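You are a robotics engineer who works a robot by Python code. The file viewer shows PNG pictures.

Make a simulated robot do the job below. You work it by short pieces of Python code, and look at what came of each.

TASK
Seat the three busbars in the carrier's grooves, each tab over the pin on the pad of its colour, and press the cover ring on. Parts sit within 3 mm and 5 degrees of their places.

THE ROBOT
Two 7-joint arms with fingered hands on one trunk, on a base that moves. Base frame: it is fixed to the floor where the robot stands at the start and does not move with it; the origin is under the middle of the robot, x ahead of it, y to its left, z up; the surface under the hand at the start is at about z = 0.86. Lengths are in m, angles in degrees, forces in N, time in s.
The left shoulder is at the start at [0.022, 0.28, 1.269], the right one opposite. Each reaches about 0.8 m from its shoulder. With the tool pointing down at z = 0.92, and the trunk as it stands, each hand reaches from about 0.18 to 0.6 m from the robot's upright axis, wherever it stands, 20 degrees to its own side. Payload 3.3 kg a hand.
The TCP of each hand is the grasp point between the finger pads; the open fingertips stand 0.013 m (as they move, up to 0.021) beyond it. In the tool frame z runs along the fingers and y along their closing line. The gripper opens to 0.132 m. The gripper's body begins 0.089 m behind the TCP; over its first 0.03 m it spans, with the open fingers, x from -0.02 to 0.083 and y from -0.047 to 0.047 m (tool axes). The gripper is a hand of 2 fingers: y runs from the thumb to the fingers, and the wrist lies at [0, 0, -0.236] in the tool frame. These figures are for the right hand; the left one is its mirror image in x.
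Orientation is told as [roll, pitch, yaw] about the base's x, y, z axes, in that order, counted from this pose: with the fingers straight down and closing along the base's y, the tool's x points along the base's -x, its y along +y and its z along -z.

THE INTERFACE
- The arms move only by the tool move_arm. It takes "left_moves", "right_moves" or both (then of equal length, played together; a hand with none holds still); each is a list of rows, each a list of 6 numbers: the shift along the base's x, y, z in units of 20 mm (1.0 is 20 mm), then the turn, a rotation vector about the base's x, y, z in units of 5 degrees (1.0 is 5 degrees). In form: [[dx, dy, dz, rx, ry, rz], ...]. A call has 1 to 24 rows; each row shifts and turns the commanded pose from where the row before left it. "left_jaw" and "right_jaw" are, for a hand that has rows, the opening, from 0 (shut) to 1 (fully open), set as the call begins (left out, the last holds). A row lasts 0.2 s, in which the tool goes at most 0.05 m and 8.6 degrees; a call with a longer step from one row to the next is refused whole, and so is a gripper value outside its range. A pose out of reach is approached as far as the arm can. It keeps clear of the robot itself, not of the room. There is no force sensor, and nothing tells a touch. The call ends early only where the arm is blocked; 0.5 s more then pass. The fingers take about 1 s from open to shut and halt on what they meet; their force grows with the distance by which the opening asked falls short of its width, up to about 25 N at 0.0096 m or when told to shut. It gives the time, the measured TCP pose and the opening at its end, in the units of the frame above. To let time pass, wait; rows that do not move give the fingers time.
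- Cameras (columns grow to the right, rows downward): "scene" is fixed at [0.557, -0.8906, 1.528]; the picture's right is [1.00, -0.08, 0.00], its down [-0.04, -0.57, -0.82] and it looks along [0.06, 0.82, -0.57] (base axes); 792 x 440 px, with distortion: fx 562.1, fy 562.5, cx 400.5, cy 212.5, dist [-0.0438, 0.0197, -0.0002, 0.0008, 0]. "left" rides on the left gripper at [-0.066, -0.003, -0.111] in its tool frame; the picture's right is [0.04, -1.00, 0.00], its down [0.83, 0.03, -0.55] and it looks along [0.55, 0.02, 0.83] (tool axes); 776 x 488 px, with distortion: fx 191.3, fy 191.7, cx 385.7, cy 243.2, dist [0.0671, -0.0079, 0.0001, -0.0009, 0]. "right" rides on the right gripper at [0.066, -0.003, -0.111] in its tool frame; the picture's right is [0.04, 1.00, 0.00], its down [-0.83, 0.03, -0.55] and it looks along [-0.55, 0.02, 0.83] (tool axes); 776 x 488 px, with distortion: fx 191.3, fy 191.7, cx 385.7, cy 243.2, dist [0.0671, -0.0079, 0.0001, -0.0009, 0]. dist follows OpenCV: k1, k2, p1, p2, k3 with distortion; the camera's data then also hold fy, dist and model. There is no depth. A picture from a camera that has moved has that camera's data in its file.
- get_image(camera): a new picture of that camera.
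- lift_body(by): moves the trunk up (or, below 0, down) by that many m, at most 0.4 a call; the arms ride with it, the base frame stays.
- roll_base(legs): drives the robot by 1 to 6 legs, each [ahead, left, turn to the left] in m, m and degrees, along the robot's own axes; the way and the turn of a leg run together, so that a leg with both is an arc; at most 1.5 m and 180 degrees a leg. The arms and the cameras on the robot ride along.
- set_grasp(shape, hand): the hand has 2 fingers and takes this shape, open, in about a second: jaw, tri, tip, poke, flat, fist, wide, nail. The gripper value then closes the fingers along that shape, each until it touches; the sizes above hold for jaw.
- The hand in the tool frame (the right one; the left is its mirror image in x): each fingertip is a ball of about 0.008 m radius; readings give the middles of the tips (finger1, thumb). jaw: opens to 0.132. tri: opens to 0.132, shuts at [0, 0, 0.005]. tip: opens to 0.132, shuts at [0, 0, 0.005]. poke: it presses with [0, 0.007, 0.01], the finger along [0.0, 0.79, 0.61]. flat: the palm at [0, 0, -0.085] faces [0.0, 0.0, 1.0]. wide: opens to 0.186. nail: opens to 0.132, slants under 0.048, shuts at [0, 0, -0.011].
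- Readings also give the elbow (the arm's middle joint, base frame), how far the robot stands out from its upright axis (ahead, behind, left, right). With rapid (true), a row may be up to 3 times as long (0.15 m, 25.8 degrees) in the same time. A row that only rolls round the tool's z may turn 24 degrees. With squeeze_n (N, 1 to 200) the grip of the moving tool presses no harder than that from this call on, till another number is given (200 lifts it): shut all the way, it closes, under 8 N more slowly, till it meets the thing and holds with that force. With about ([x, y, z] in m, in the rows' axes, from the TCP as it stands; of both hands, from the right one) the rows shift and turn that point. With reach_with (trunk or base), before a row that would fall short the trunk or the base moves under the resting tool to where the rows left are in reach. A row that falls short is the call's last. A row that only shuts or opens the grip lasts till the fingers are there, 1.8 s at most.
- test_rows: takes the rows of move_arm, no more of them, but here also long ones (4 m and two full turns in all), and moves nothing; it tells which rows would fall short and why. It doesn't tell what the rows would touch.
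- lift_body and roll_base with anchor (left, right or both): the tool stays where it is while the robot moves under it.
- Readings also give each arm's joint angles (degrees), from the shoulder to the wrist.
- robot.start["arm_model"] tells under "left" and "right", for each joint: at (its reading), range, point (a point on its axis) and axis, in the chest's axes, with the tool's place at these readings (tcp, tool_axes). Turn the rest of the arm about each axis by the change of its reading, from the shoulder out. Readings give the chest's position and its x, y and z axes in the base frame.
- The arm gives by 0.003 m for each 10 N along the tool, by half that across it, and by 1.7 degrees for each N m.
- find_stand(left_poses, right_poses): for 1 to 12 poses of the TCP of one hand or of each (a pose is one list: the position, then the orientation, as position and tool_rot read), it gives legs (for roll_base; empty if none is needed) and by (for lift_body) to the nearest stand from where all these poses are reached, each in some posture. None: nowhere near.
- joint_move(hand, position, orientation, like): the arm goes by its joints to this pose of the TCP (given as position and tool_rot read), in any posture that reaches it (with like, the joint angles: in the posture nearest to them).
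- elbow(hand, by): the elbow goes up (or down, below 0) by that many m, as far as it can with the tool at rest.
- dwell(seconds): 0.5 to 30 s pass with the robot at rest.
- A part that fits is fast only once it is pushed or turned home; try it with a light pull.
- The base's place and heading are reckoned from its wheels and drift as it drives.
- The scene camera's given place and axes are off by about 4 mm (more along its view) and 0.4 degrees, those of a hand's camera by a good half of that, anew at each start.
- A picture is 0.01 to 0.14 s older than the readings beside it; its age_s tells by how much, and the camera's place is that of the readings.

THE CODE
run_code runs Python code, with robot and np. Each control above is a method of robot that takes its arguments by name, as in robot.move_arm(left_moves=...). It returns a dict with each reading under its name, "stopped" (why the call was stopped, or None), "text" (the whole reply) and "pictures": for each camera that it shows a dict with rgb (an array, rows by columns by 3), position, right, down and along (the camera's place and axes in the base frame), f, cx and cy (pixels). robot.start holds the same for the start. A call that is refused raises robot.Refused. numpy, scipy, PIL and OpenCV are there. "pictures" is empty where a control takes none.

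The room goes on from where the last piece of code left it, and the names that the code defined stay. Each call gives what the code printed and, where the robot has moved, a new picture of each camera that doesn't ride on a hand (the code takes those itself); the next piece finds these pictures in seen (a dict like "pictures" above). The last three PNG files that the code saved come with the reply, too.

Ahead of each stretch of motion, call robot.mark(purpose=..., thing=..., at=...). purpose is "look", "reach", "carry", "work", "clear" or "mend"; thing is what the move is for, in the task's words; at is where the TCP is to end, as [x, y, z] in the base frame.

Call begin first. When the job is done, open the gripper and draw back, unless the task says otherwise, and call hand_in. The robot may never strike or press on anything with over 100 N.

Request:
begin()

```text
The code runs in /workdir/runs/start0.
clock: 0.0
left_position: [0.3974, 0.1015, 1.0956]
left_tool_rot: [0.0, 0.1, 0.0]
left_gripper_width: 0.132
left_shape: jaw
left_fingertips: [[0.0001, 0.0734, 0.0048], [0.0006, -0.0747, 0.0048]]
left_joint angles: [118.8, 5.5, -102.0, 84.8, -83.7, 28.6, -102.1]
left_elbow: [0.2806, 0.2804, 1.4013]
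right_position: [0.3701, -0.1747, 1.2013]
right_tool_rot: [-0.1, -0.1, 0.1]
right_gripper_width: 0.1319
right_shape: jaw
right_fingertips: [[0.0005, 0.0742, 0.005], [0.0, -0.0733, 0.005]]
right_joint angles: [140.1, 15.2, -111.0, 92.0, -83.7, 46.8, 70.4]
right_elbow: [0.2151, -0.3314, 1.4823]
trunk travel left (down, up): [-0.55, 0.211]
robot x, y, heading: [0.0026, -0.0023, -0.2]
stands out: [0.488, 0.28, 0.343, 0.398]
chest position: [0.0076, -0.0, 1.2685]
chest axes: [[0.9999, 0.0, -0.0144], [0.0, 1.0, 0.0004], [0.0144, -0.0004, 0.9999]]
at 0 s; pictures: scene
```

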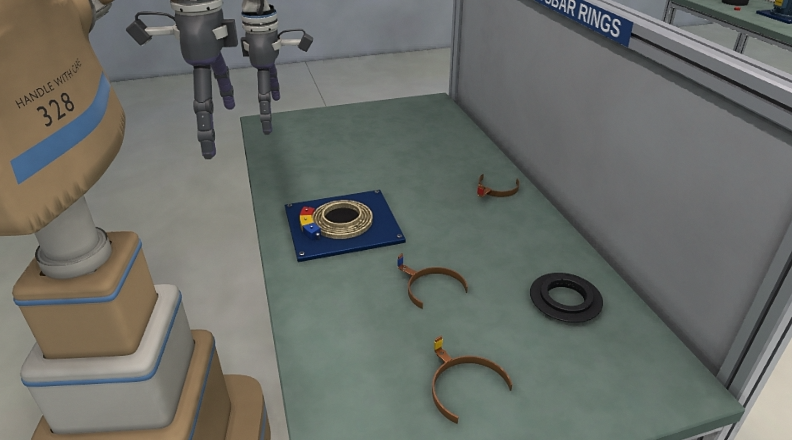

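```python
from PIL import Image
import cv2, pickle
print(robot.start.keys())
print(robot.start['arm_model'])
P={}
for c in ['scene','left','right']:
    r=robot.get_image(camera=c)
    print(r.keys())
    p=r['pictures'][c]; P[c]=p
    print({k:v for k,v in p.items() if k!='rgb'})
im=Image.fromarray(P['scene']['rgb']).crop((260,150,660,440)).resize((1600,1160),Image.BICUBIC); im.save('s.png')
Image.fromarray(P['left']['rgb']).resize((1552,976),Image.BICUBIC).save('l.png')
Image.fromarray(P['right']['rgb']).resize((1552,976),Image.BICUBIC).save('r.png')
```

```text
dict_keys(['stopped', 'text', 'clock', 'left_position', 'left_tool_rot', 'left_gripper_width', 'left_shape', 'left_fingertips', 'left_joint angles', 'left_elbow', 'right_position', 'right_tool_rot', 'right_gripper_width', 'right_shape', 'right_fingertips', 'right_joint angles', 'right_elbow', 'trunk travel left (down, up)', 'robot x, y, heading', 'stands out', 'chest position', 'chest axes', 'pictures', 'arm_model'])
{'left': {'at': [118.8, 5.49, -101.97, 84.76, -83.75, 28.59, -102.11], 'range': [[-66.0, 170.0], [-23.0, 147.0], [-147.0, 147.0], [2.0, 144.0], [-84.0, 84.0], [-115.0, 115.0], [-172.0, 172.0]], 'point': [[0.0151, 0.2146, 0.0008], [0.0151, 0.2807, 0.0008], [0.0912, 0.2891, 0.043], [0.2737, 0.281, 0.1376], [0.3495, 0.0959, 0.1336], [0.3837, 0.103, 0.072], [0.3847, 0.103, 0.017]], 'axis': [[0.0, -1.0, 0.0004], [-0.4852, 0.0003, 0.8744], [-0.8704, -0.0958, -0.4829], [0.4573, 0.2062, -0.8651], [-0.8501, -0.1844, -0.4933], [-0.2099, 0.9777, -0.0038], [-0.0172, 0.0002, 0.9999]], 'slides': [False, False, False, False, False, False, False], 'tcp': [0.3878, 0.103, -0.1643], 'tool_axes': [[-0.9999, -0.0001, -0.0172], [-0.0001, 1.0, -0.0002], [0.0172, -0.0002, -0.9999]]}, 'right': {'at': [140.07, 15.17, -111.01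, 92.03, -83.71, 46.82, 70.43], 'range': [[-66.0, 170.0], [-23.0, 147.0], [-147.0, 147.0], [2.0, 144.0], [-84.0, 84.0], [-115.0, 115.0], [-172.0, 172.0]], 'point': [[0.0151, -0.2137, 0.001], [0.0151, -0.2798, 0.001], [0.069, -0.3026, 0.0659], [0.2069, -0.3304, 0.2161], [0.3059, -0.1567, 0.2237], [0.3554, -0.174, 0.1761], [0.3564, -0.174, 0.1211]], 'axis': [[0.0, -1.0, 0.0004], [0.7693, -0.0002, -0.6388], [0.6166, -0.2614, 0.7426], [-0.6583, 0.3463, 0.6684], [0.6315, -0.2293, 0.7407], [0.3352, 0.9421, 0.0058], [0.0179, -0.0002, -0.9998]], 'slides': [False, False, False, False, False, False, False], 'tcp': [0.3596, -0.1741, -0.0602], 'tool_axes': [[-0.9998, 0.0002, -0.0179], [0.0003, 1.0, -0.0002], [0.0179, -0.0002, -0.9998]]}}
dict_keys(['stopped', 'text', 'taken', 'pictures'])
{'position': array([ 0.557 , -0.8906,  1.528 ]), 'right': array([ 0.9971, -0.0756,  0.    ]), 'down': array([-0.043 , -0.5667, -0.8228]), 'along': array([ 0.0622,  0.8204, -0.5683]), 'f': 562.1, 'cx': 400.5, 'cy': 212.5, 'fy': 562.5, 'dist': array([-0.0438,  0.0197, -0.0002,  0.0008,  0.    ]), 'model': 'radial', 'age_s': 0.099}
dict_keys(['stopped', 'text', 'taken', 'pictures'])
{'position': array([0.4636, 0.1006, 1.2067]), 'right': array([-4.020e-02, -9.992e-01,  1.000e-04]), 'down': array([-0.832 ,  0.0336,  0.5538]), 'along': array([-0.5534,  0.0222, -0.8326]), 'f': 191.3, 'cx': 385.7, 'cy': 243.2, 'fy': 191.7, 'dist': array([ 0.0671, -0.0079,  0.0001, -0.0009,  0.    ]), 'model': 'radial', 'age_s': 0.042}
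dict_keys(['stopped', 'text', 'taken', 'pictures'])
{'position': array([ 0.3047, -0.1776,  1.3113]), 'right': array([-4.150e-02,  9.992e-01,  6.000e-04]), 'down': array([0.8332, 0.0343, 0.5519]), 'along': array([ 0.5513,  0.0235, -0.834 ]), 'f': 191.3, 'cx': 385.7, 'cy': 243.2, 'fy': 191.7, 'dist': array([ 0.0671, -0.0079,  0.0001, -0.0009,  0.    ]), 'model': 'radial', 'age_s': 0.04}
at 0 s; pictures: s.png, l.png, r.png
```

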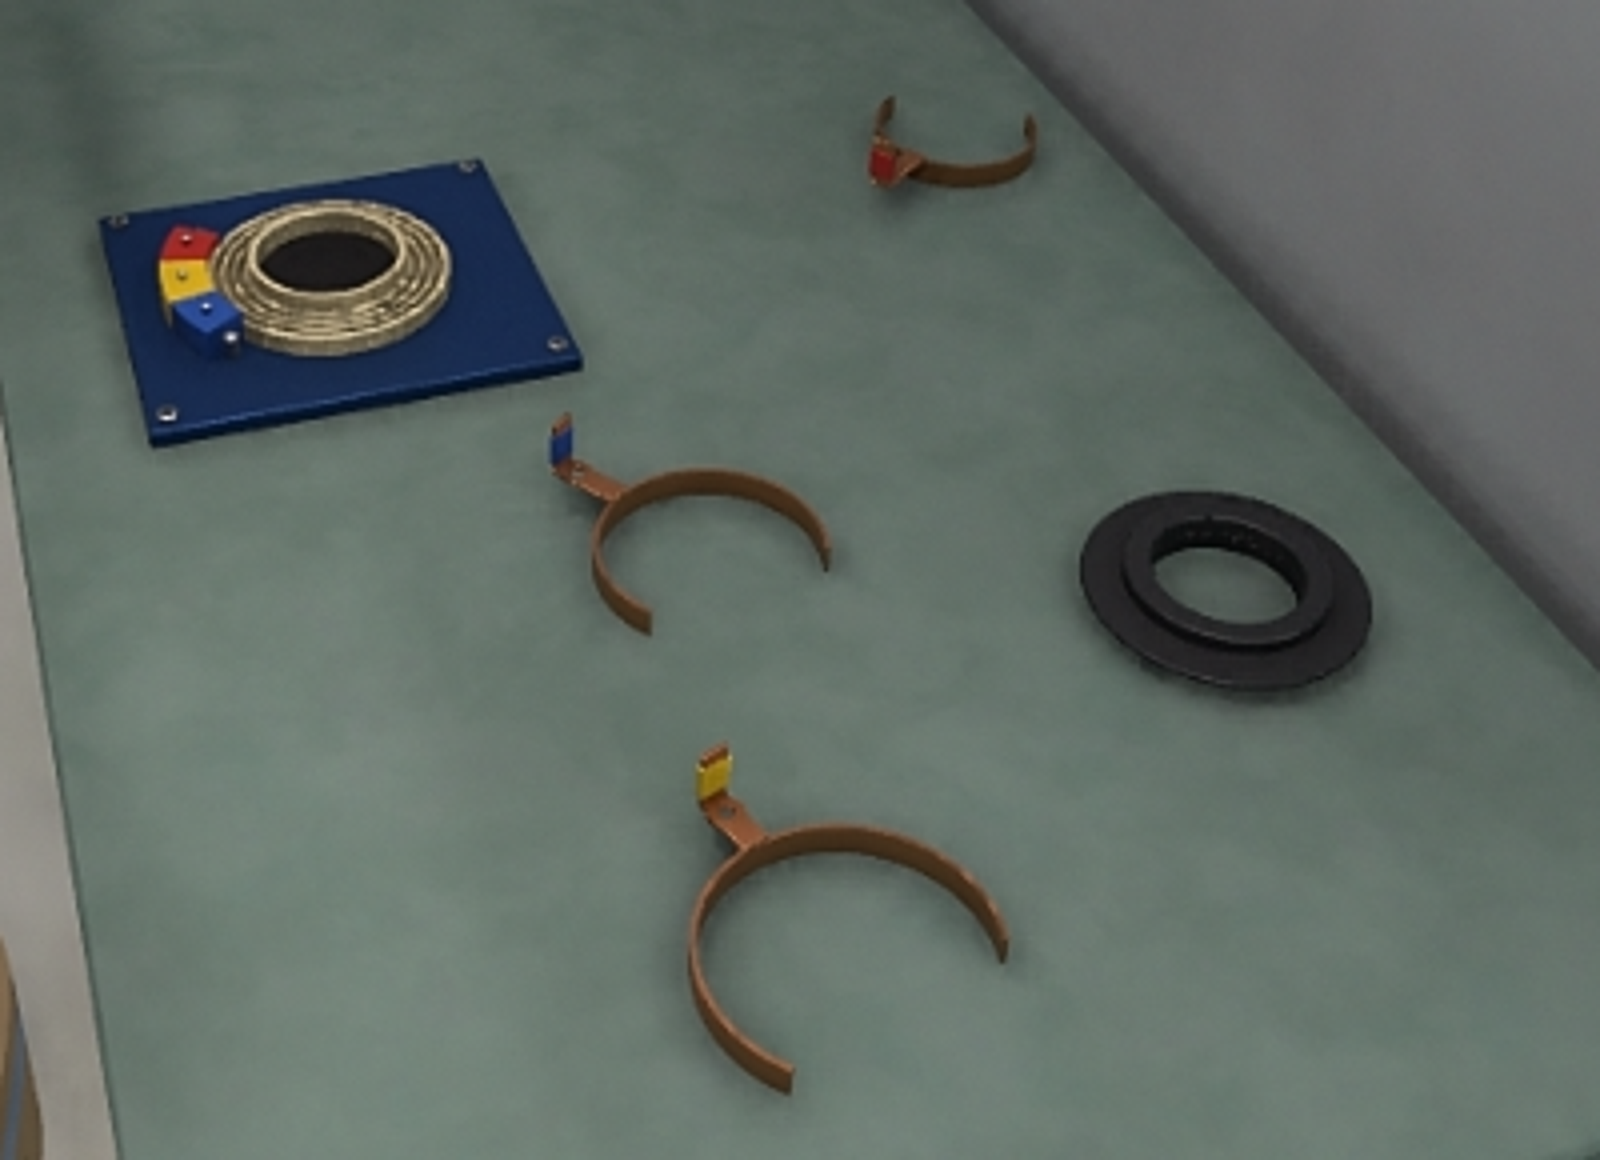

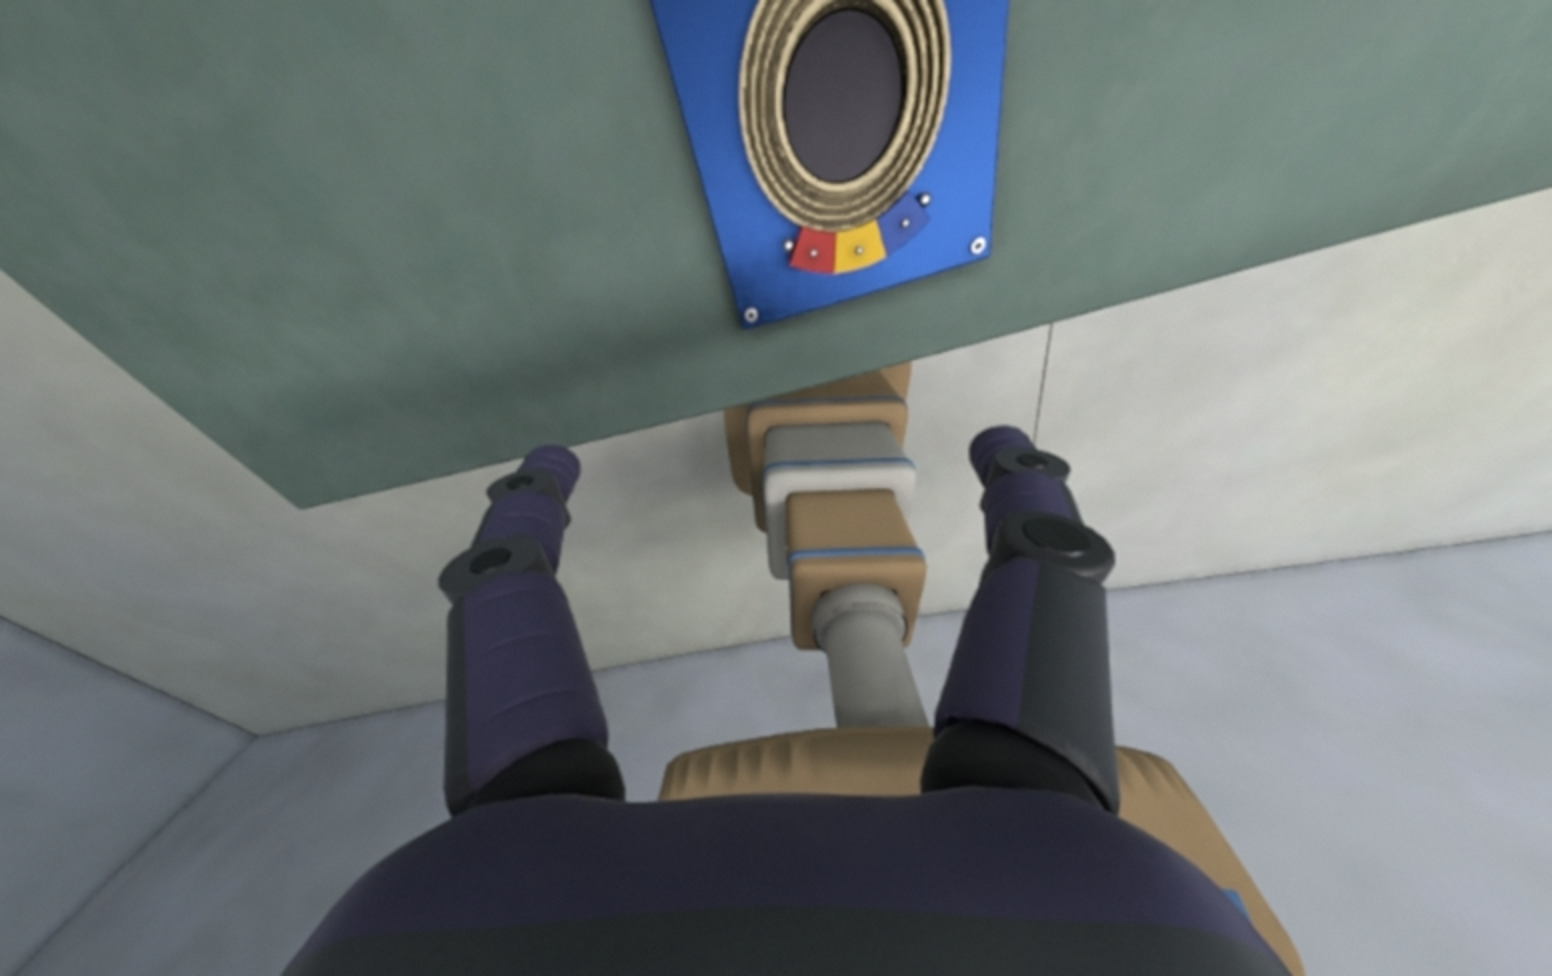

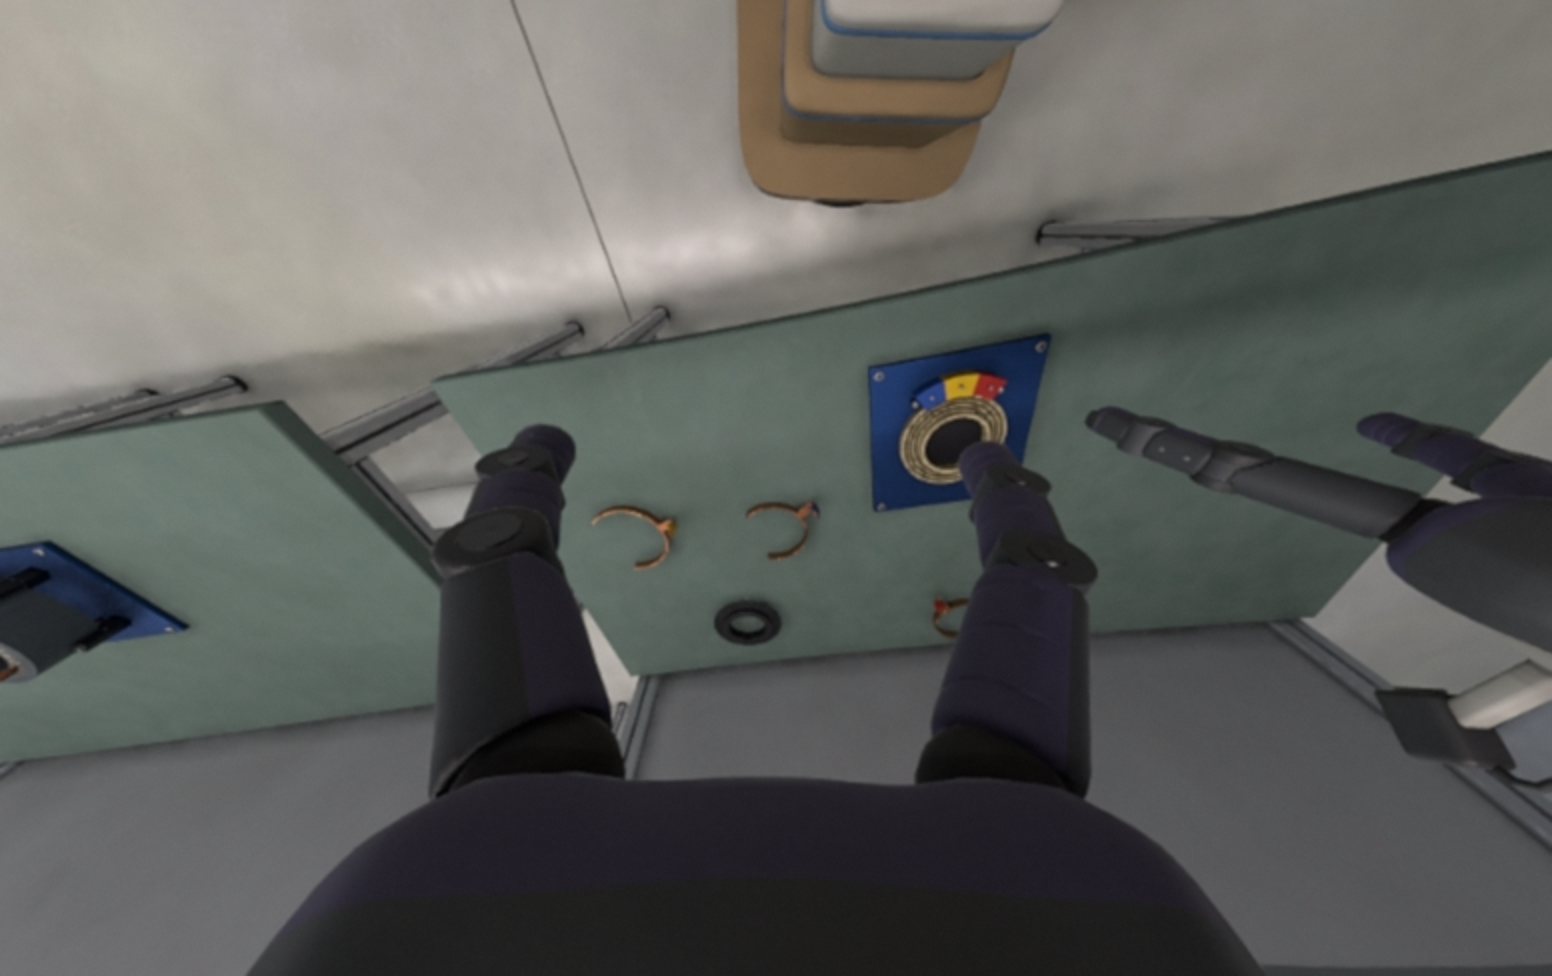

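```python
from scipy.spatial.transform import Rotation as Rot
from scipy.optimize import least_squares
def Kof(p): return np.array([[p['f'],0,p['cx']],[0,p['fy'],p['cy']],[0,0,1.]])
def Rof(p):
    R=np.array([p['right'],p['down'],p['along']],float)
    U,_,V=np.linalg.svd(R); return U@V
def proj(p,X):
    X=np.atleast_2d(np.array(X,float))
    Xc=(X-np.array(p['position']))@Rof(p).T
    x=Xc[:,0]/Xc[:,2]; y=Xc[:,1]/Xc[:,2]
    k1,k2,p1,p2,k3=p['dist']; r2=x*x+y*y
    d=1+k1*r2+k2*r2**2+k3*r2**3
    xd=x*d+2*p1*x*y+p2*(r2+2*x*x); yd=y*d+p1*(r2+2*y*y)+2*p2*x*y
    return np.c_[p['f']*xd+p['cx'],p['fy']*yd+p['cy']]
def ray(p,uv):
    uv=np.atleast_2d(np.array(uv,float))
    n=cv2.undistortPointsIter(uv.reshape(-1,1,2),Kof(p),np.array(p['dist'],float),None,None,(cv2.TERM_CRITERIA_COUNT|cv2.TERM_CRITERIA_EPS,100,1e-10)).reshape(-1,2)
    d=np.c_[n,np.ones(len(n))]@Rof(p)
    return d/np.linalg.norm(d,axis=1)[:,None]
def onz(p,uv,z):
    d=ray(p,uv); o=np.array(p['position']); t=(z-o[2])/d[:,2]
    return o+d*t[:,None]
def tri(obs):
    A=np.zeros((3,3));b=np.zeros(3)
    for p,uv in obs:
        d=ray(p,uv)[0];M=np.eye(3)-np.outer(d,d);A+=M;b+=M@np.array(p['position'])
    X=np.linalg.solve(A,b)
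    return X,[np.round(proj(p,X)[0]-uv,1) for p,uv in obs]
from PIL import ImageDraw
def zoom(p,box,s,name,pts=None,lines=None,grid=10,gamma=1.0):
    rgb=p['rgb']
    if gamma!=1: rgb=(255*(rgb/255.)**gamma).astype(np.uint8)
    x0,y0,x1,y1=box
    im=Image.fromarray(rgb).crop(box).resize((int((x1-x0)*s),int((y1-y0)*s)),Image.BICUBIC)
    d=ImageDraw.Draw(im)
    f=lambda q:((q[0]-x0+.5)*s,(q[1]-y0+.5)*s)
    if grid:
        for x in range((x0//grid+1)*grid,x1,grid):
            X=f((x,0))[0]; d.line([(X,0),(X,8)],fill='white'); d.text((X+2,8),str(x),fill='white')
        for y in range((y0//grid+1)*grid,y1,grid):
            Y=f((0,y))[1]; d.line([(0,Y),(8,Y)],fill='white'); d.text((10,Y-5),str(y),fill='white')
    if pts is not None:
        for q in pts:
            X,Y=f(q); d.ellipse([X-2,Y-2,X+2,Y+2],fill=(255,0,255))
    if lines is not None:
        for L in lines: d.line([f(q) for q in L],fill=(0,255,255),width=1)
    if name: im.save(name)
    return im
P0=dict(P)
r=robot.get_image(camera='scene'); print(np.abs(r['pictures']['scene']['rgb'].astype(int)-P0['scene']['rgb']).mean())
zoom(P0['left'],(310,0,520,180),6,'l.png')
zoom(P0['scene'],(275,180,415,270),10,'s.png')
zoom(P0['right'],(280,150,540,330),6,'r.png')
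```

```text
0.8168589302112029
at 0 s; pictures: l.png, s.png, r.png
```

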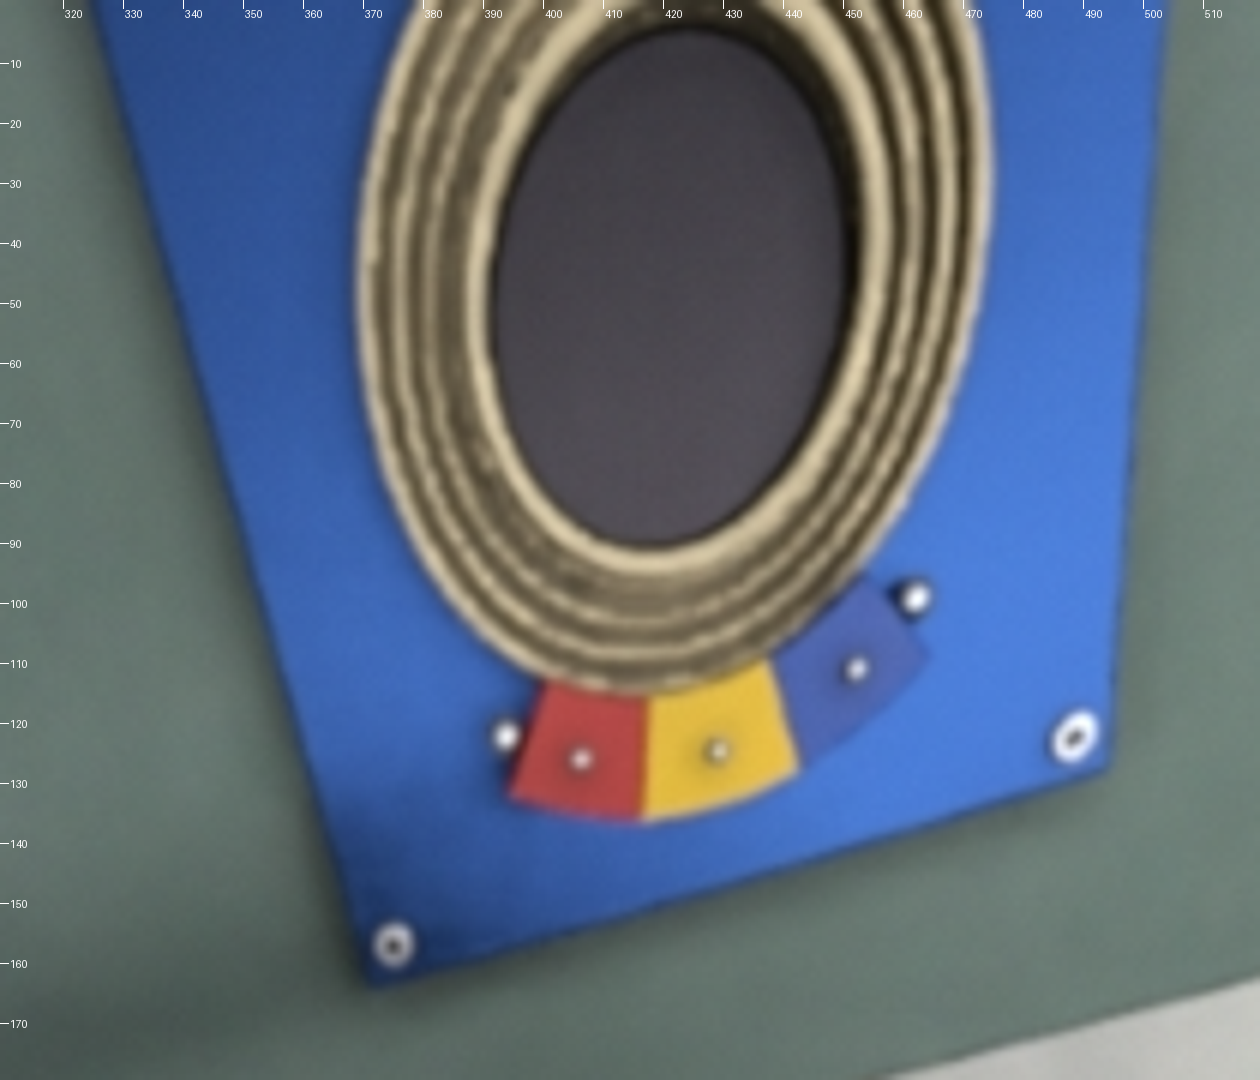

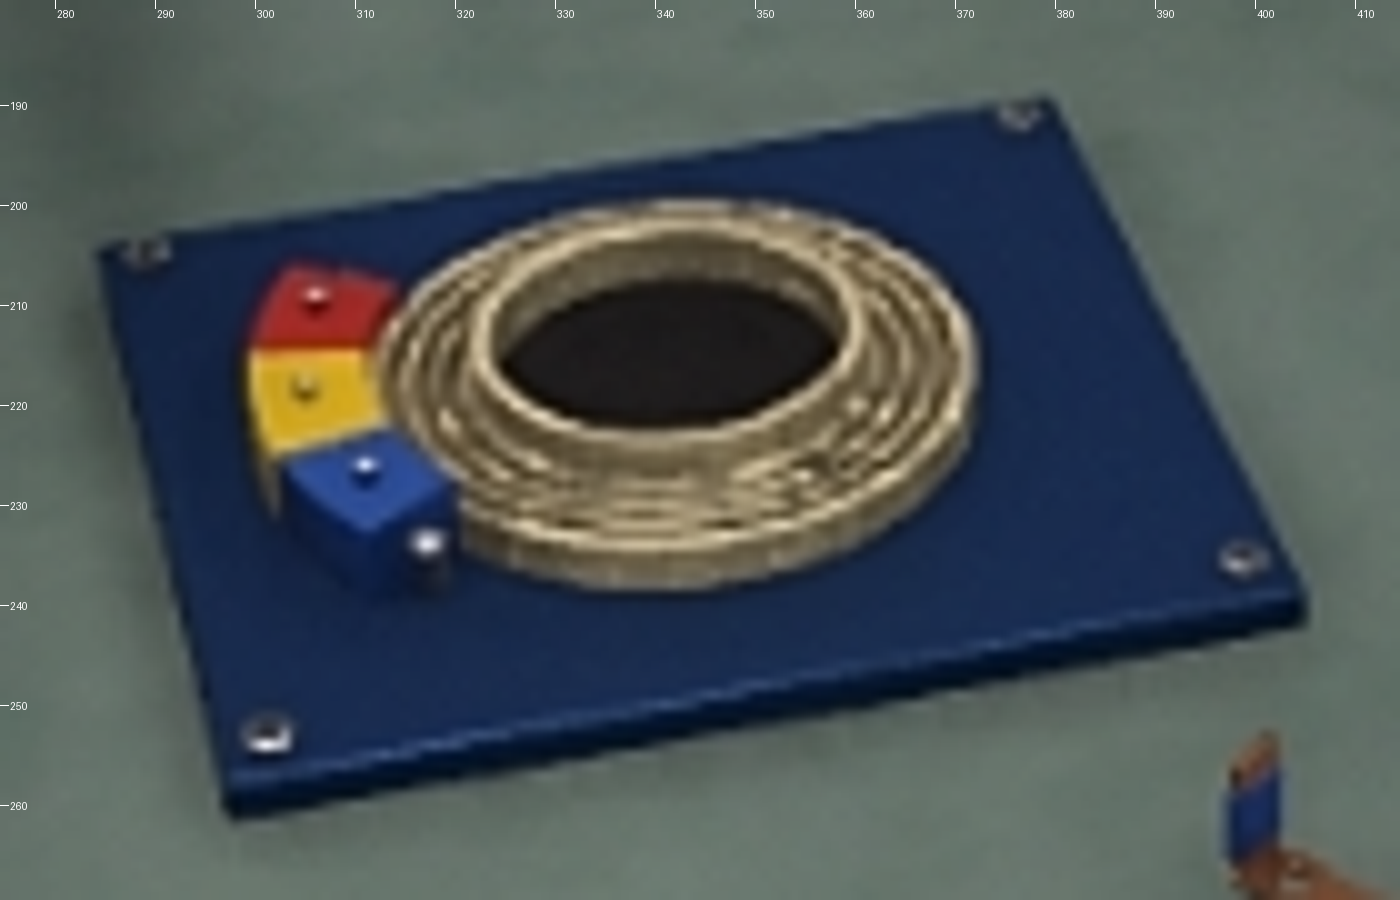

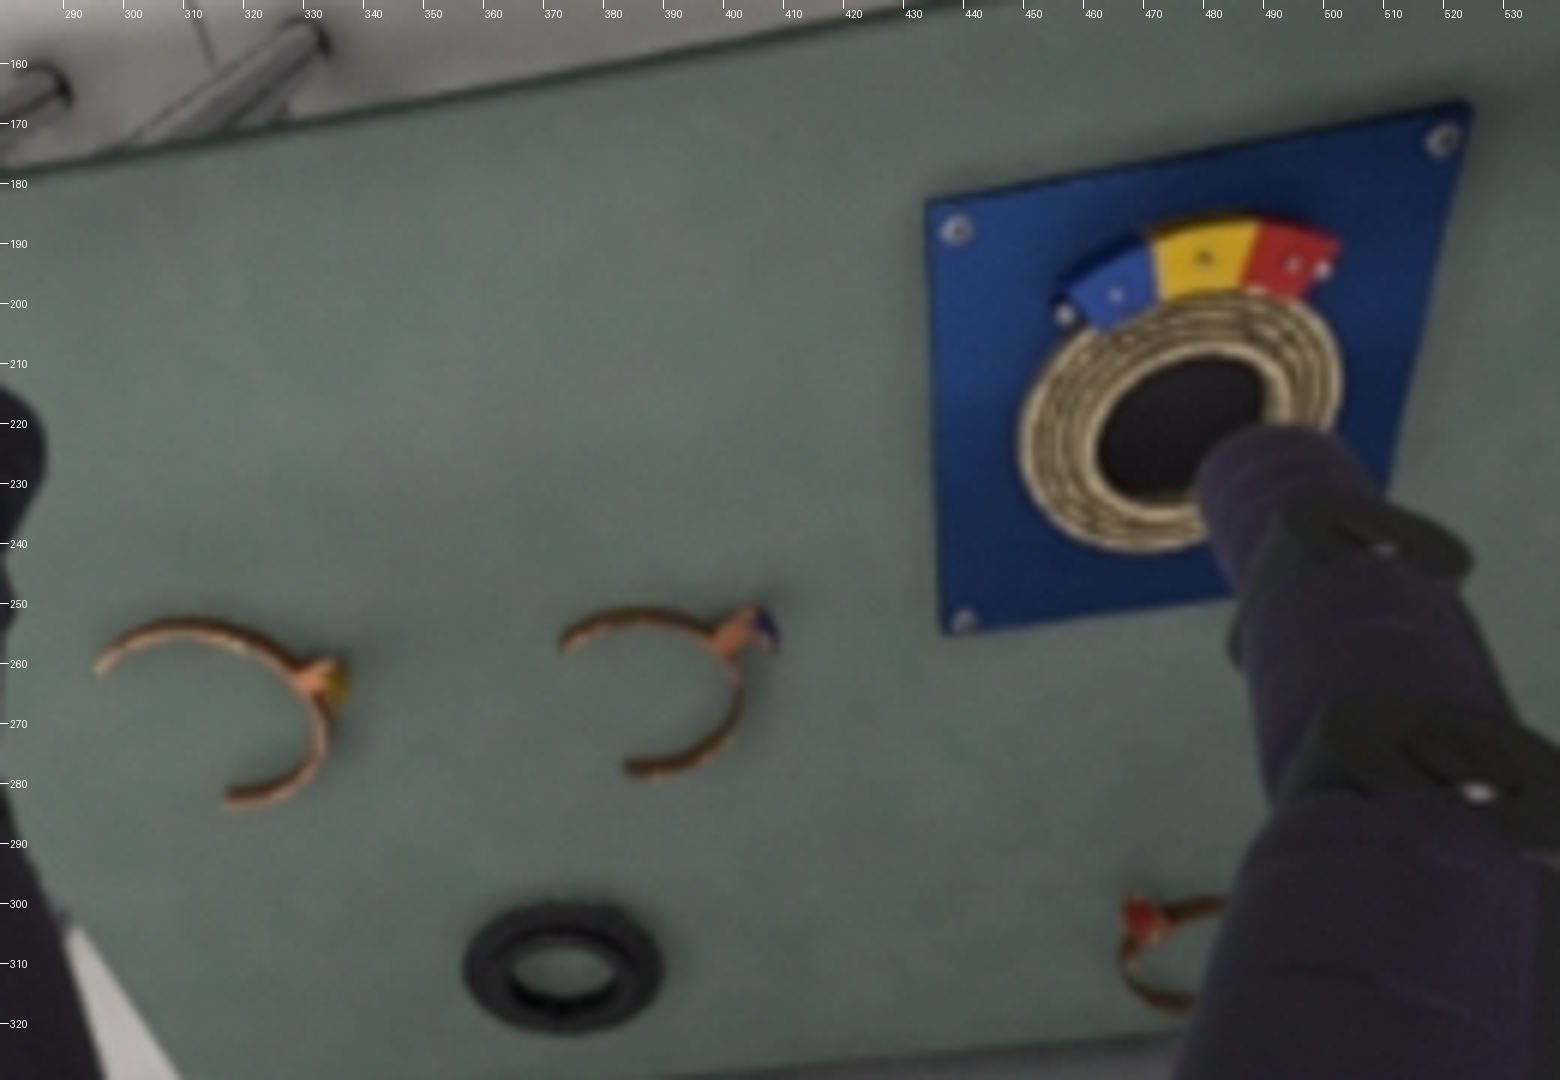

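```python
S,L,R_=P0['scene'],P0['left'],P0['right']
def cv(X,Y,box,s): return np.array([X/s+box[0]-.5,Y/s+box[1]-.5])
bl=(310,0);bs=(275,180);br=(280,150)
lm={'bolt_nl':[(L,cv(393,945,bl,6)),(S,cv(145,252,bs,10)),(R_,cv(1443,140,br,6))],
'bolt_nr':[(L,cv(1074,737,bl,6)),(S,cv(268,735,bs,10)),(R_,cv(957,229,br,6))],
'bolt_fr':[(S,cv(1243,557,bs,10)),(R_,cv(964,621,br,6))],
'pin_r':[(L,cv(581,759,bl,6)),(S,cv(316,297,bs,10)),(R_,cv(1294,265,br,6))],
'pin_y':[(L,cv(718,750,bl,6)),(S,cv(305,383,bs,10)),(R_,cv(1204,259,br,6))],
'pin_b':[(L,cv(857,668,bl,6)),(S,cv(365,465,bs,10)),(R_,cv(1116,294,br,6))],
'post_b':[(L,cv(916,597,bl,6)),(S,cv(427,542,bs,10)),(R_,cv(1065,314,br,6))],
'c_nl':[(L,cv(368,989,bl,6)),(S,cv(97,247,bs,10)),(R_,cv(1472,104,br,6))],
'c_nr':[(L,cv(1110,768,bl,6)),(S,cv(222,787,bs,10)),(R_,cv(926,203,br,6))],
'pad_ry':[(L,cv(643,822,bl,6)),(S,cv(250,350,bs,10))],
'pad_yb':[(L,cv(800,771,bl,6)),(S,cv(280,455,bs,10))],
'pad_bo':[(L,cv(931,657,bl,6)),(S,cv(365,532,bs,10))],
}
for k,v in lm.items():
    X,e=tri(v); print(k,X.round(4),e)
zoom(S,(385,245,485,320),12,'a.png')
zoom(S,(420,325,525,430),10,'b.png')
a=zoom(S,(465,165,530,205),14,None); b=zoom(S,(520,265,612,330),10,None,gamma=0.6)
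im=Image.new('RGB',(930,1220)); im.paste(a,(0,0)); im.paste(b,(0,565)); im.save('c.png')
```

```text
bolt_nl [0.4013 0.1205 0.8623] [array([0.2, 2.8]), array([ 3. , -0.9]), array([-0.7, -1.3])]
bolt_nr [ 0.4387 -0.0498  0.8646] [array([-1.3,  3.9]), array([ 3.1, -1.1]), array([-0.9, -0.7])]
bolt_fr [ 0.6224 -0.0096  0.8667] [array([ 1. , -1.3]), array([-0.5, -1. ])]
pin_r [0.4423 0.072  0.8825] [array([-0.3,  3.8]), array([ 3. , -1.3]), array([-1.1, -1.1])]
pin_y [0.4419 0.0396 0.8825] [array([-0.4,  4.2]), array([ 3. , -0.9]), array([-0.7, -0.6])]
pin_b [0.4556 0.0102 0.8835] [array([-0.8,  4.5]), array([ 3.1, -1.1]), array([-0.8, -0.7])]
post_b [ 0.4675 -0.0033  0.8743] [array([-0.9,  4.6]), array([ 3.1, -1.2]), array([-0.8, -0.7])]
c_nl [0.3898 0.1285 0.8583] [array([0.3, 2.5]), array([ 3. , -0.7]), array([-0.4, -1.3])]
c_nr [ 0.4308 -0.0621  0.8616] [array([-1.3,  4.2]), array([ 3.2, -0.7]), array([-0.7, -0.4])]
pad_ry [0.4282 0.0554 0.8783] [array([0.1, 3.7]), array([2.4, 0. ])]
pad_yb [0.4367 0.0183 0.8784] [array([-0.1,  3.9]), array([ 2.4, -0. ])]
pad_bo [ 0.4558 -0.0084  0.8786] [array([-0.4,  5.1]), array([ 2.9, -0.2])]
at 0 s; pictures: a.png, b.png, c.png
```

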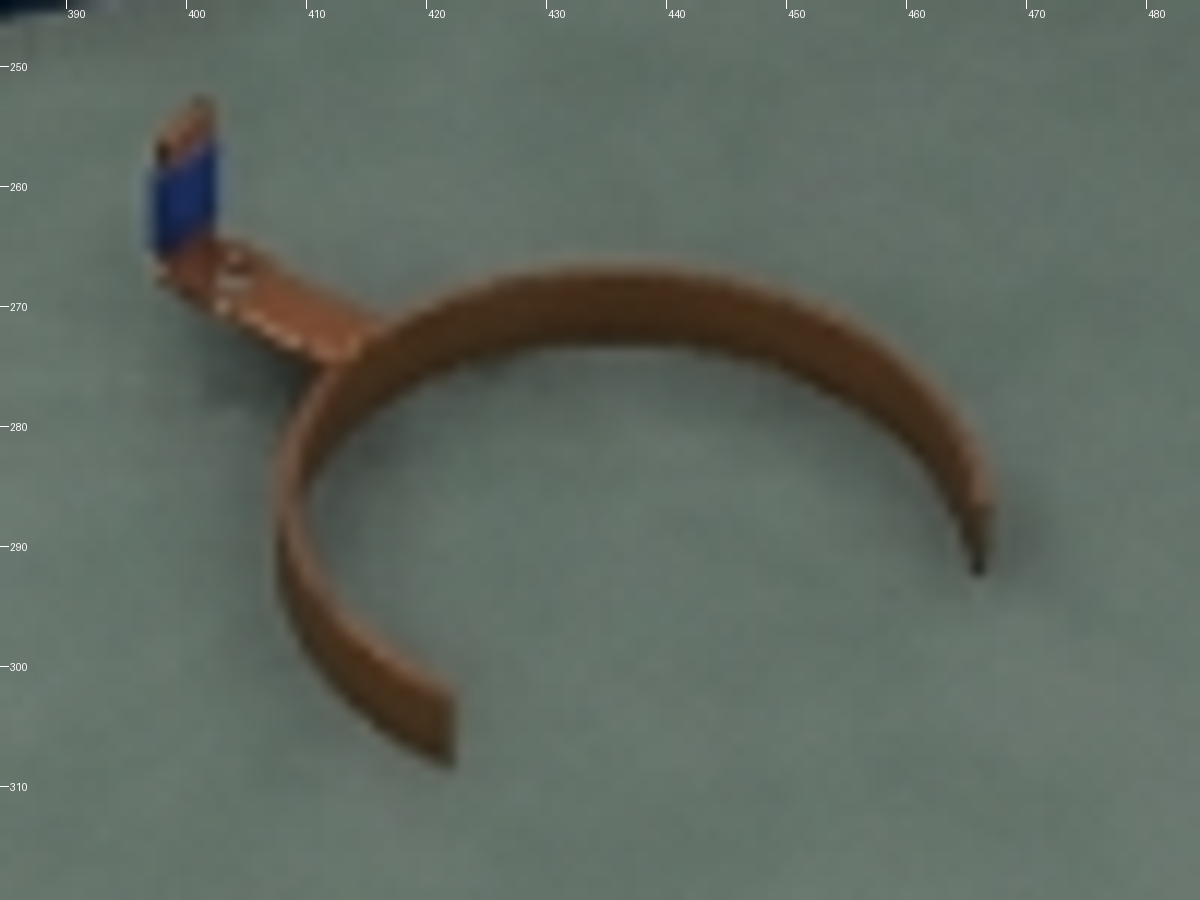

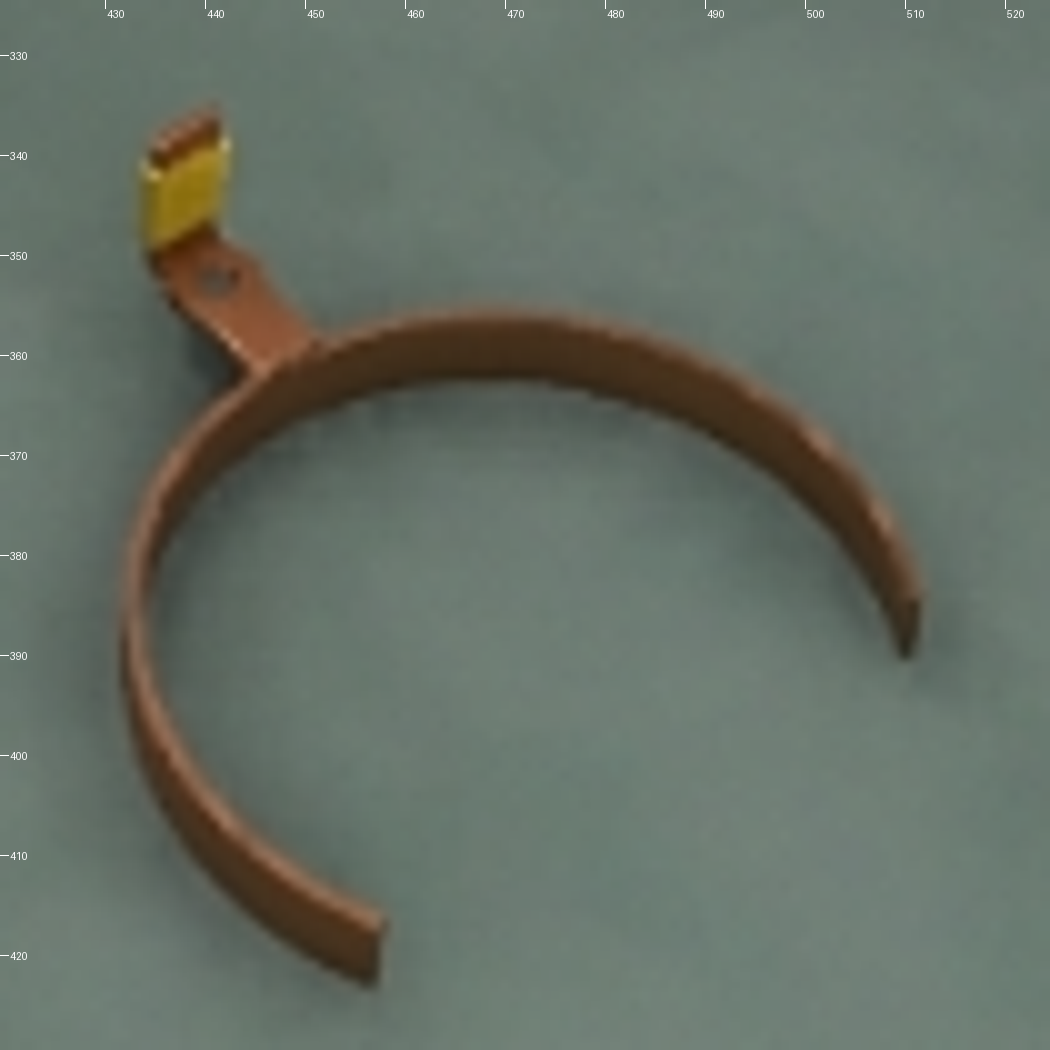

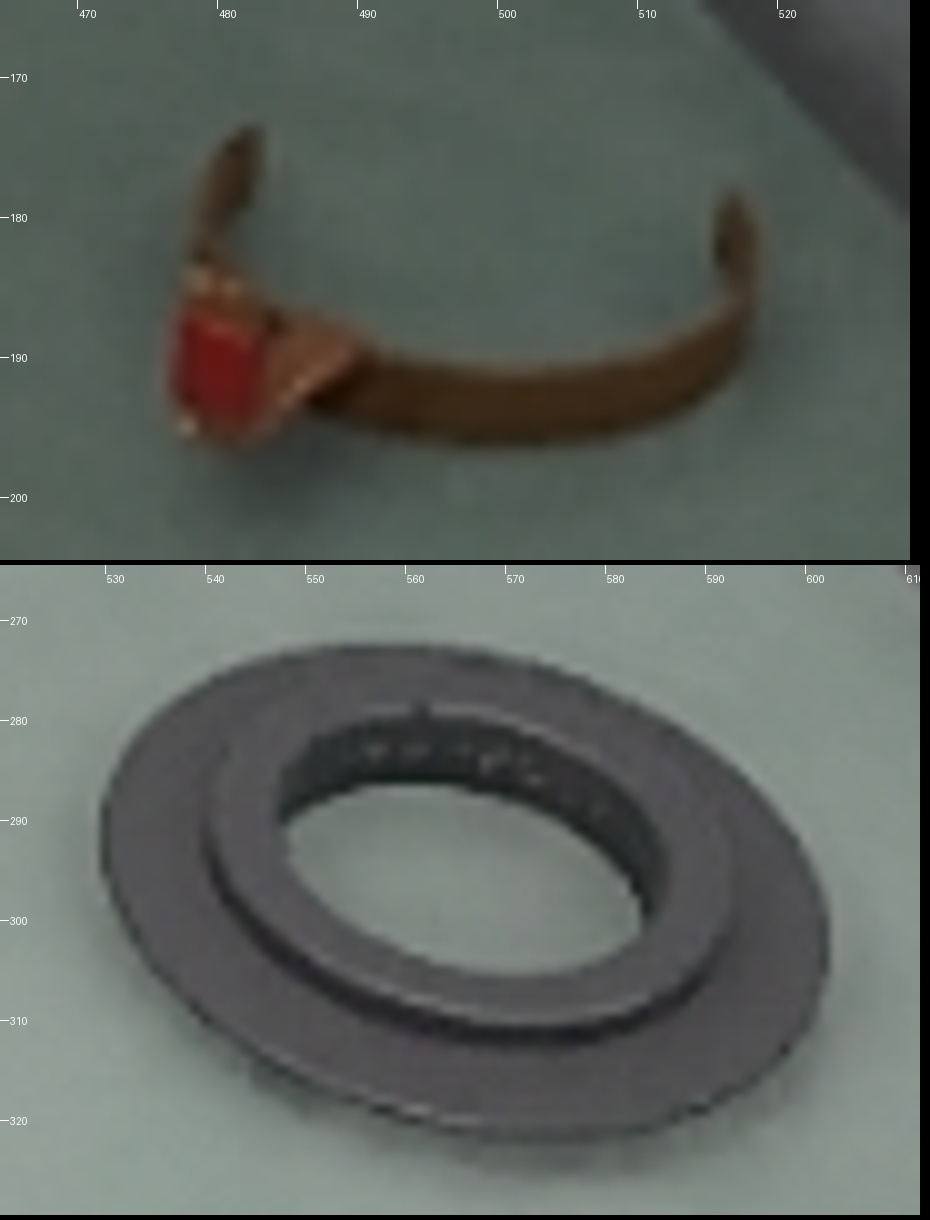

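```python
zt=0.856
def circfit(X):
    A=np.c_[2*X[:,0],2*X[:,1],np.ones(len(X))]; b=(X[:,:2]**2).sum(1)
    s=np.linalg.lstsq(A,b,rcond=None)[0]; r=np.sqrt(s[2]+s[0]**2+s[1]**2)
    return s[:2],r,np.hypot(*(X[:,:2]-s[:2]).T)-r
ba=(385,245); bb=(420,325); bc=(465,165)
top={'blue':[cv(*q,ba,12) for q in [(452,695),(380,655),(320,595),(290,510),(305,420),(360,350),(470,295),(620,268),(760,292),(880,352),(950,425),(983,505)]],
'yellow':[cv(*q,bb,10) for q in [(383,922),(280,870),(190,780),(135,640),(145,510),(210,415),(340,345),(490,312),(650,345),(780,415),(870,505),(915,598)]],
'red':[cv(*q,bc,14) for q in [(250,130),(215,175),(203,235),(360,345),(450,365),(530,368),(620,358),(700,328),(750,270),(735,190)]]}
lugtop={'blue':cv(186,122,ba,12),'yellow':cv(187,130,bb,10),'red':cv(212,283,bc,14)}
hole={'blue':cv(234,275,ba,12),'yellow':cv(218,277,bb,10)}
for k in top:
    X=onz(S,top[k],zt+0.012); c,r,e=circfit(X); print(k,c.round(4),round(r,4),(e*1000).round(1))
    print('  ends ang',[np.degrees(np.arctan2(*(X[i,:2]-c)[::-1])).round(1) for i in (0,-1)])
    if k in hole:
        h=onz(S,hole[k],zt+0.012)[0]; print('  hole',h.round(4),np.linalg.norm(h[:2]-c),np.degrees(np.arctan2(*(h[:2]-c)[::-1])))
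    for hz in (0.03,0.035,0.04):
        h=onz(S,lugtop[k],zt+hz)[0]; print('  lug',h.round(4),np.linalg.norm(h[:2]-c).round(4),np.degrees(np.arctan2(*(h[:2]-c)[::-1])).round(1))
bd=(520,265)
out=[cv(x,y-565,bd,10) for x,y in [(100,840),(150,730),(260,665),(400,643),(600,690),(760,790),(830,940),(790,1060),(680,1125),(550,1143),(350,1100),(190,1010)]]
X=onz(S,out,zt+0.008); print('cover',circfit(X))
out=[cv(x,y-565,bd,10) for x,y in [(277,800),(320,735),(430,712),(560,745),(645,815),(670,890),(630,950),(520,975),(380,935),(300,870)]]
X=onz(S,out,zt+0.016); print('cover in',circfit(X))
out=[cv(x,y,bs,10) for x,y in [(378,370),(420,280),(540,220),(690,200),(860,232),(950,295),(975,370),(940,455),(820,525),(660,550),(520,530)]]
X=onz(S,out,0.876); print('carrier',circfit(X))
out=[cv(x,y,bs,10) for x,y in [(483,340),(520,270),(680,228),(810,260),(853,320),(820,385),(660,437),(530,405)]]
X=onz(S,out,0.885); print('hub',circfit(X))
print('table',onz(S,[(241,117),(287,438),(448,94),(744,412)],zt))
for z in (0.0,):
    print(onz(S,[(262,400),(270,438),(245,378)],0.25))
```

```text
blue [ 0.676 -0.166] 0.0501 [-0.3  0.1  0.3 -0.2 -0.1  0.2 -0.4  0.7 -0.1 -0.4 -0.3  0.5]
  ends ang [np.float64(-127.9), np.float64(-6.9)]
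  hole [ 0.6223 -0.1127  0.868 ] 0.07566595104676443 135.1908649185252
  lug [ 0.6162 -0.0978  0.886 ] 0.0907 131.3
  lug [ 0.6157 -0.104   0.891 ] 0.0865 134.2
  lug [ 0.6153 -0.1101  0.896 ] 0.0825 137.4
yellow [ 0.698  -0.3822] 0.0563 [-0.5  0.2  0.1 -0.3  0.6  0.5 -1.   0.6 -0.4 -0.4  0.2  0.5]
  ends ang [np.float64(-120.2), np.float64(-0.8)]
  hole [ 0.6629 -0.3155  0.868 ] 0.07537356379566548 117.77742531148073
  lug [ 0.6592 -0.302   0.886 ] 0.0891 115.8
  lug [ 0.6584 -0.3065  0.891 ] 0.0854 117.6
  lug [ 0.6576 -0.3111  0.896 ] 0.0817 119.6
red [0.8595 0.1725] 0.0441 [ 0.  -0.8  0.9 -0.   0.1 -0.3 -0.1  0.1 -0.2  0.3]
  ends ang [np.float64(134.7), np.float64(8.8)]
  lug [0.8062 0.1287 0.886 ] 0.069 -140.6
  lug [0.8042 0.1208 0.891 ] 0.0757 -136.9
  lug [0.8023 0.1129 0.896 ] 0.0826 -133.8
cover (array([ 0.89371811, -0.20510174]), np.float64(0.06147460270183188), array([ 3.24615333e-04, -6.73172935e-04, -4.27456275e-04,  9.22810578e-04,
       -2.46674957e-04,  4.13639674e-04, -8.12562943e-04,  6.41639639e-05,
        3.12096115e-04,  3.83093458e-04, -7.36504024e-04,  4.47678742e-04]))
cover in (array([ 0.89425151, -0.20340468]), np.float64(0.03269401262400724), array([ 3.66918759e-04,  9.68131267e-04,  8.14040714e-05, -6.76258217e-04,
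       -8.29816721e-04,  3.97446229e-04,  9.70773876e-04,  2.87447222e-04,
       -1.12366759e-03, -5.17901860e-04]))
carrier (array([0.5089456 , 0.04640404]), np.float64(0.061672274441534565), array([-1.98574114e-03,  1.81181677e-03,  1.34118954e-03, -1.08642627e-04,
       -1.20027607e-03, -9.66003852e-04, -4.97352513e-04,  1.49052008e-03,
        1.22363684e-03, -8.10131205e-05, -1.16383210e-03]))
hub (array([0.50833036, 0.04714173]), np.float64(0.03718762042320927), array([-0.00022137,  0.00116634, -0.00056393, -0.00044544,  0.00019915,
        0.00042721,  0.00021004, -0.0008103 ]))
table [[ 0.21952713  0.58341152  0.856     ]
 [ 0.43883905 -0.43816731  0.856     ]
 [ 0.82206109  0.69918972  0.856     ]
 [ 1.07420461 -0.44857023  0.856     ]]
[[ 0.2545007   0.09109078  0.25      ]
 [ 0.28898578 -0.02723318  0.25      ]
 [ 0.19739693  0.16921196  0.25      ]]
at 0 s; pictures: none, as the robot has not moved
```

```python
zg=0.885
poses={'y_pick':[0.658,-0.307,zg,0,0,28],'y_put':[0.425,0.038,0.90,0,0,96],'b_pick':[0.616,-0.106,zg,0,0,45],'b_put':[0.437,0.003,0.9,0,0,121],
'r_pick':[0.802,0.113,zg,0,0,136],'r_put':[0.43,0.075,0.9,0,0,71],'c_pick':[0.894,-0.205,0.87,0,0,12],'c_put':[0.509,0.047,0.895,0,0,12]}
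def fs(**k):
    r=robot.find_stand(**k); return r['text']
for k,v in poses.items():
    print(k,'R',fs(right_poses=[v]))
for k in ['r_pick','c_pick']:
    print(k,'L',fs(left_poses=[poses[k]]))
print('yb',fs(right_poses=[poses[k] for k in ['y_pick','y_put','b_pick','b_put']]))
print('all',fs(right_poses=list(poses.values())))
print('all2',fs(right_poses=[v for k,v in poses.items() if k[0]!='r'],left_poses=[poses['r_pick'],poses['r_put']]))
zoom(S,(0,150,300,440),4,'a.png',grid=20)
```

```text
y_pick R legs: [[0.225, -0.075, 0.0]]
by: 0.0
y_put R legs: [[0.075, 0.075, 0.0]]
by: 0.0
b_pick R legs: [[0.15, 0.075, 0.0]]
by: -0.1
b_put R legs: [[0.075, 0.075, 0.0]]
by: 0.0
r_pick R legs: [[0.225, 0.225, 0.0], [0.0, 0.0, 30.0]]
by: -0.1
r_put R legs: [[0.075, 0.075, 0.0]]
by: 0.0
c_pick R legs: [[0.225, -0.075, 0.0], [0.0, 0.0, 60.0]]
by: 0.0
c_put R legs: [[0.15, 0.075, 0.0]]
by: 0.0
r_pick L legs: [[0.225, -0.075, 0.0], [0.0, 0.0, -30.0]]
by: 0.0
c_pick L legs: [[0.225, -0.15, 0.0], [0.0, 0.0, -60.0]]
by: -0.1
yb legs: [[0.15, 0.0, 0.0], [0.0, 0.0, 15.0]]
by: 0.0
all legs: [[0.225, -0.15, 0.0], [0.0, 0.0, 60.0]]
by: 0.0
all2 legs: None
by: None
at 0 s; pictures: scene, a.png
```

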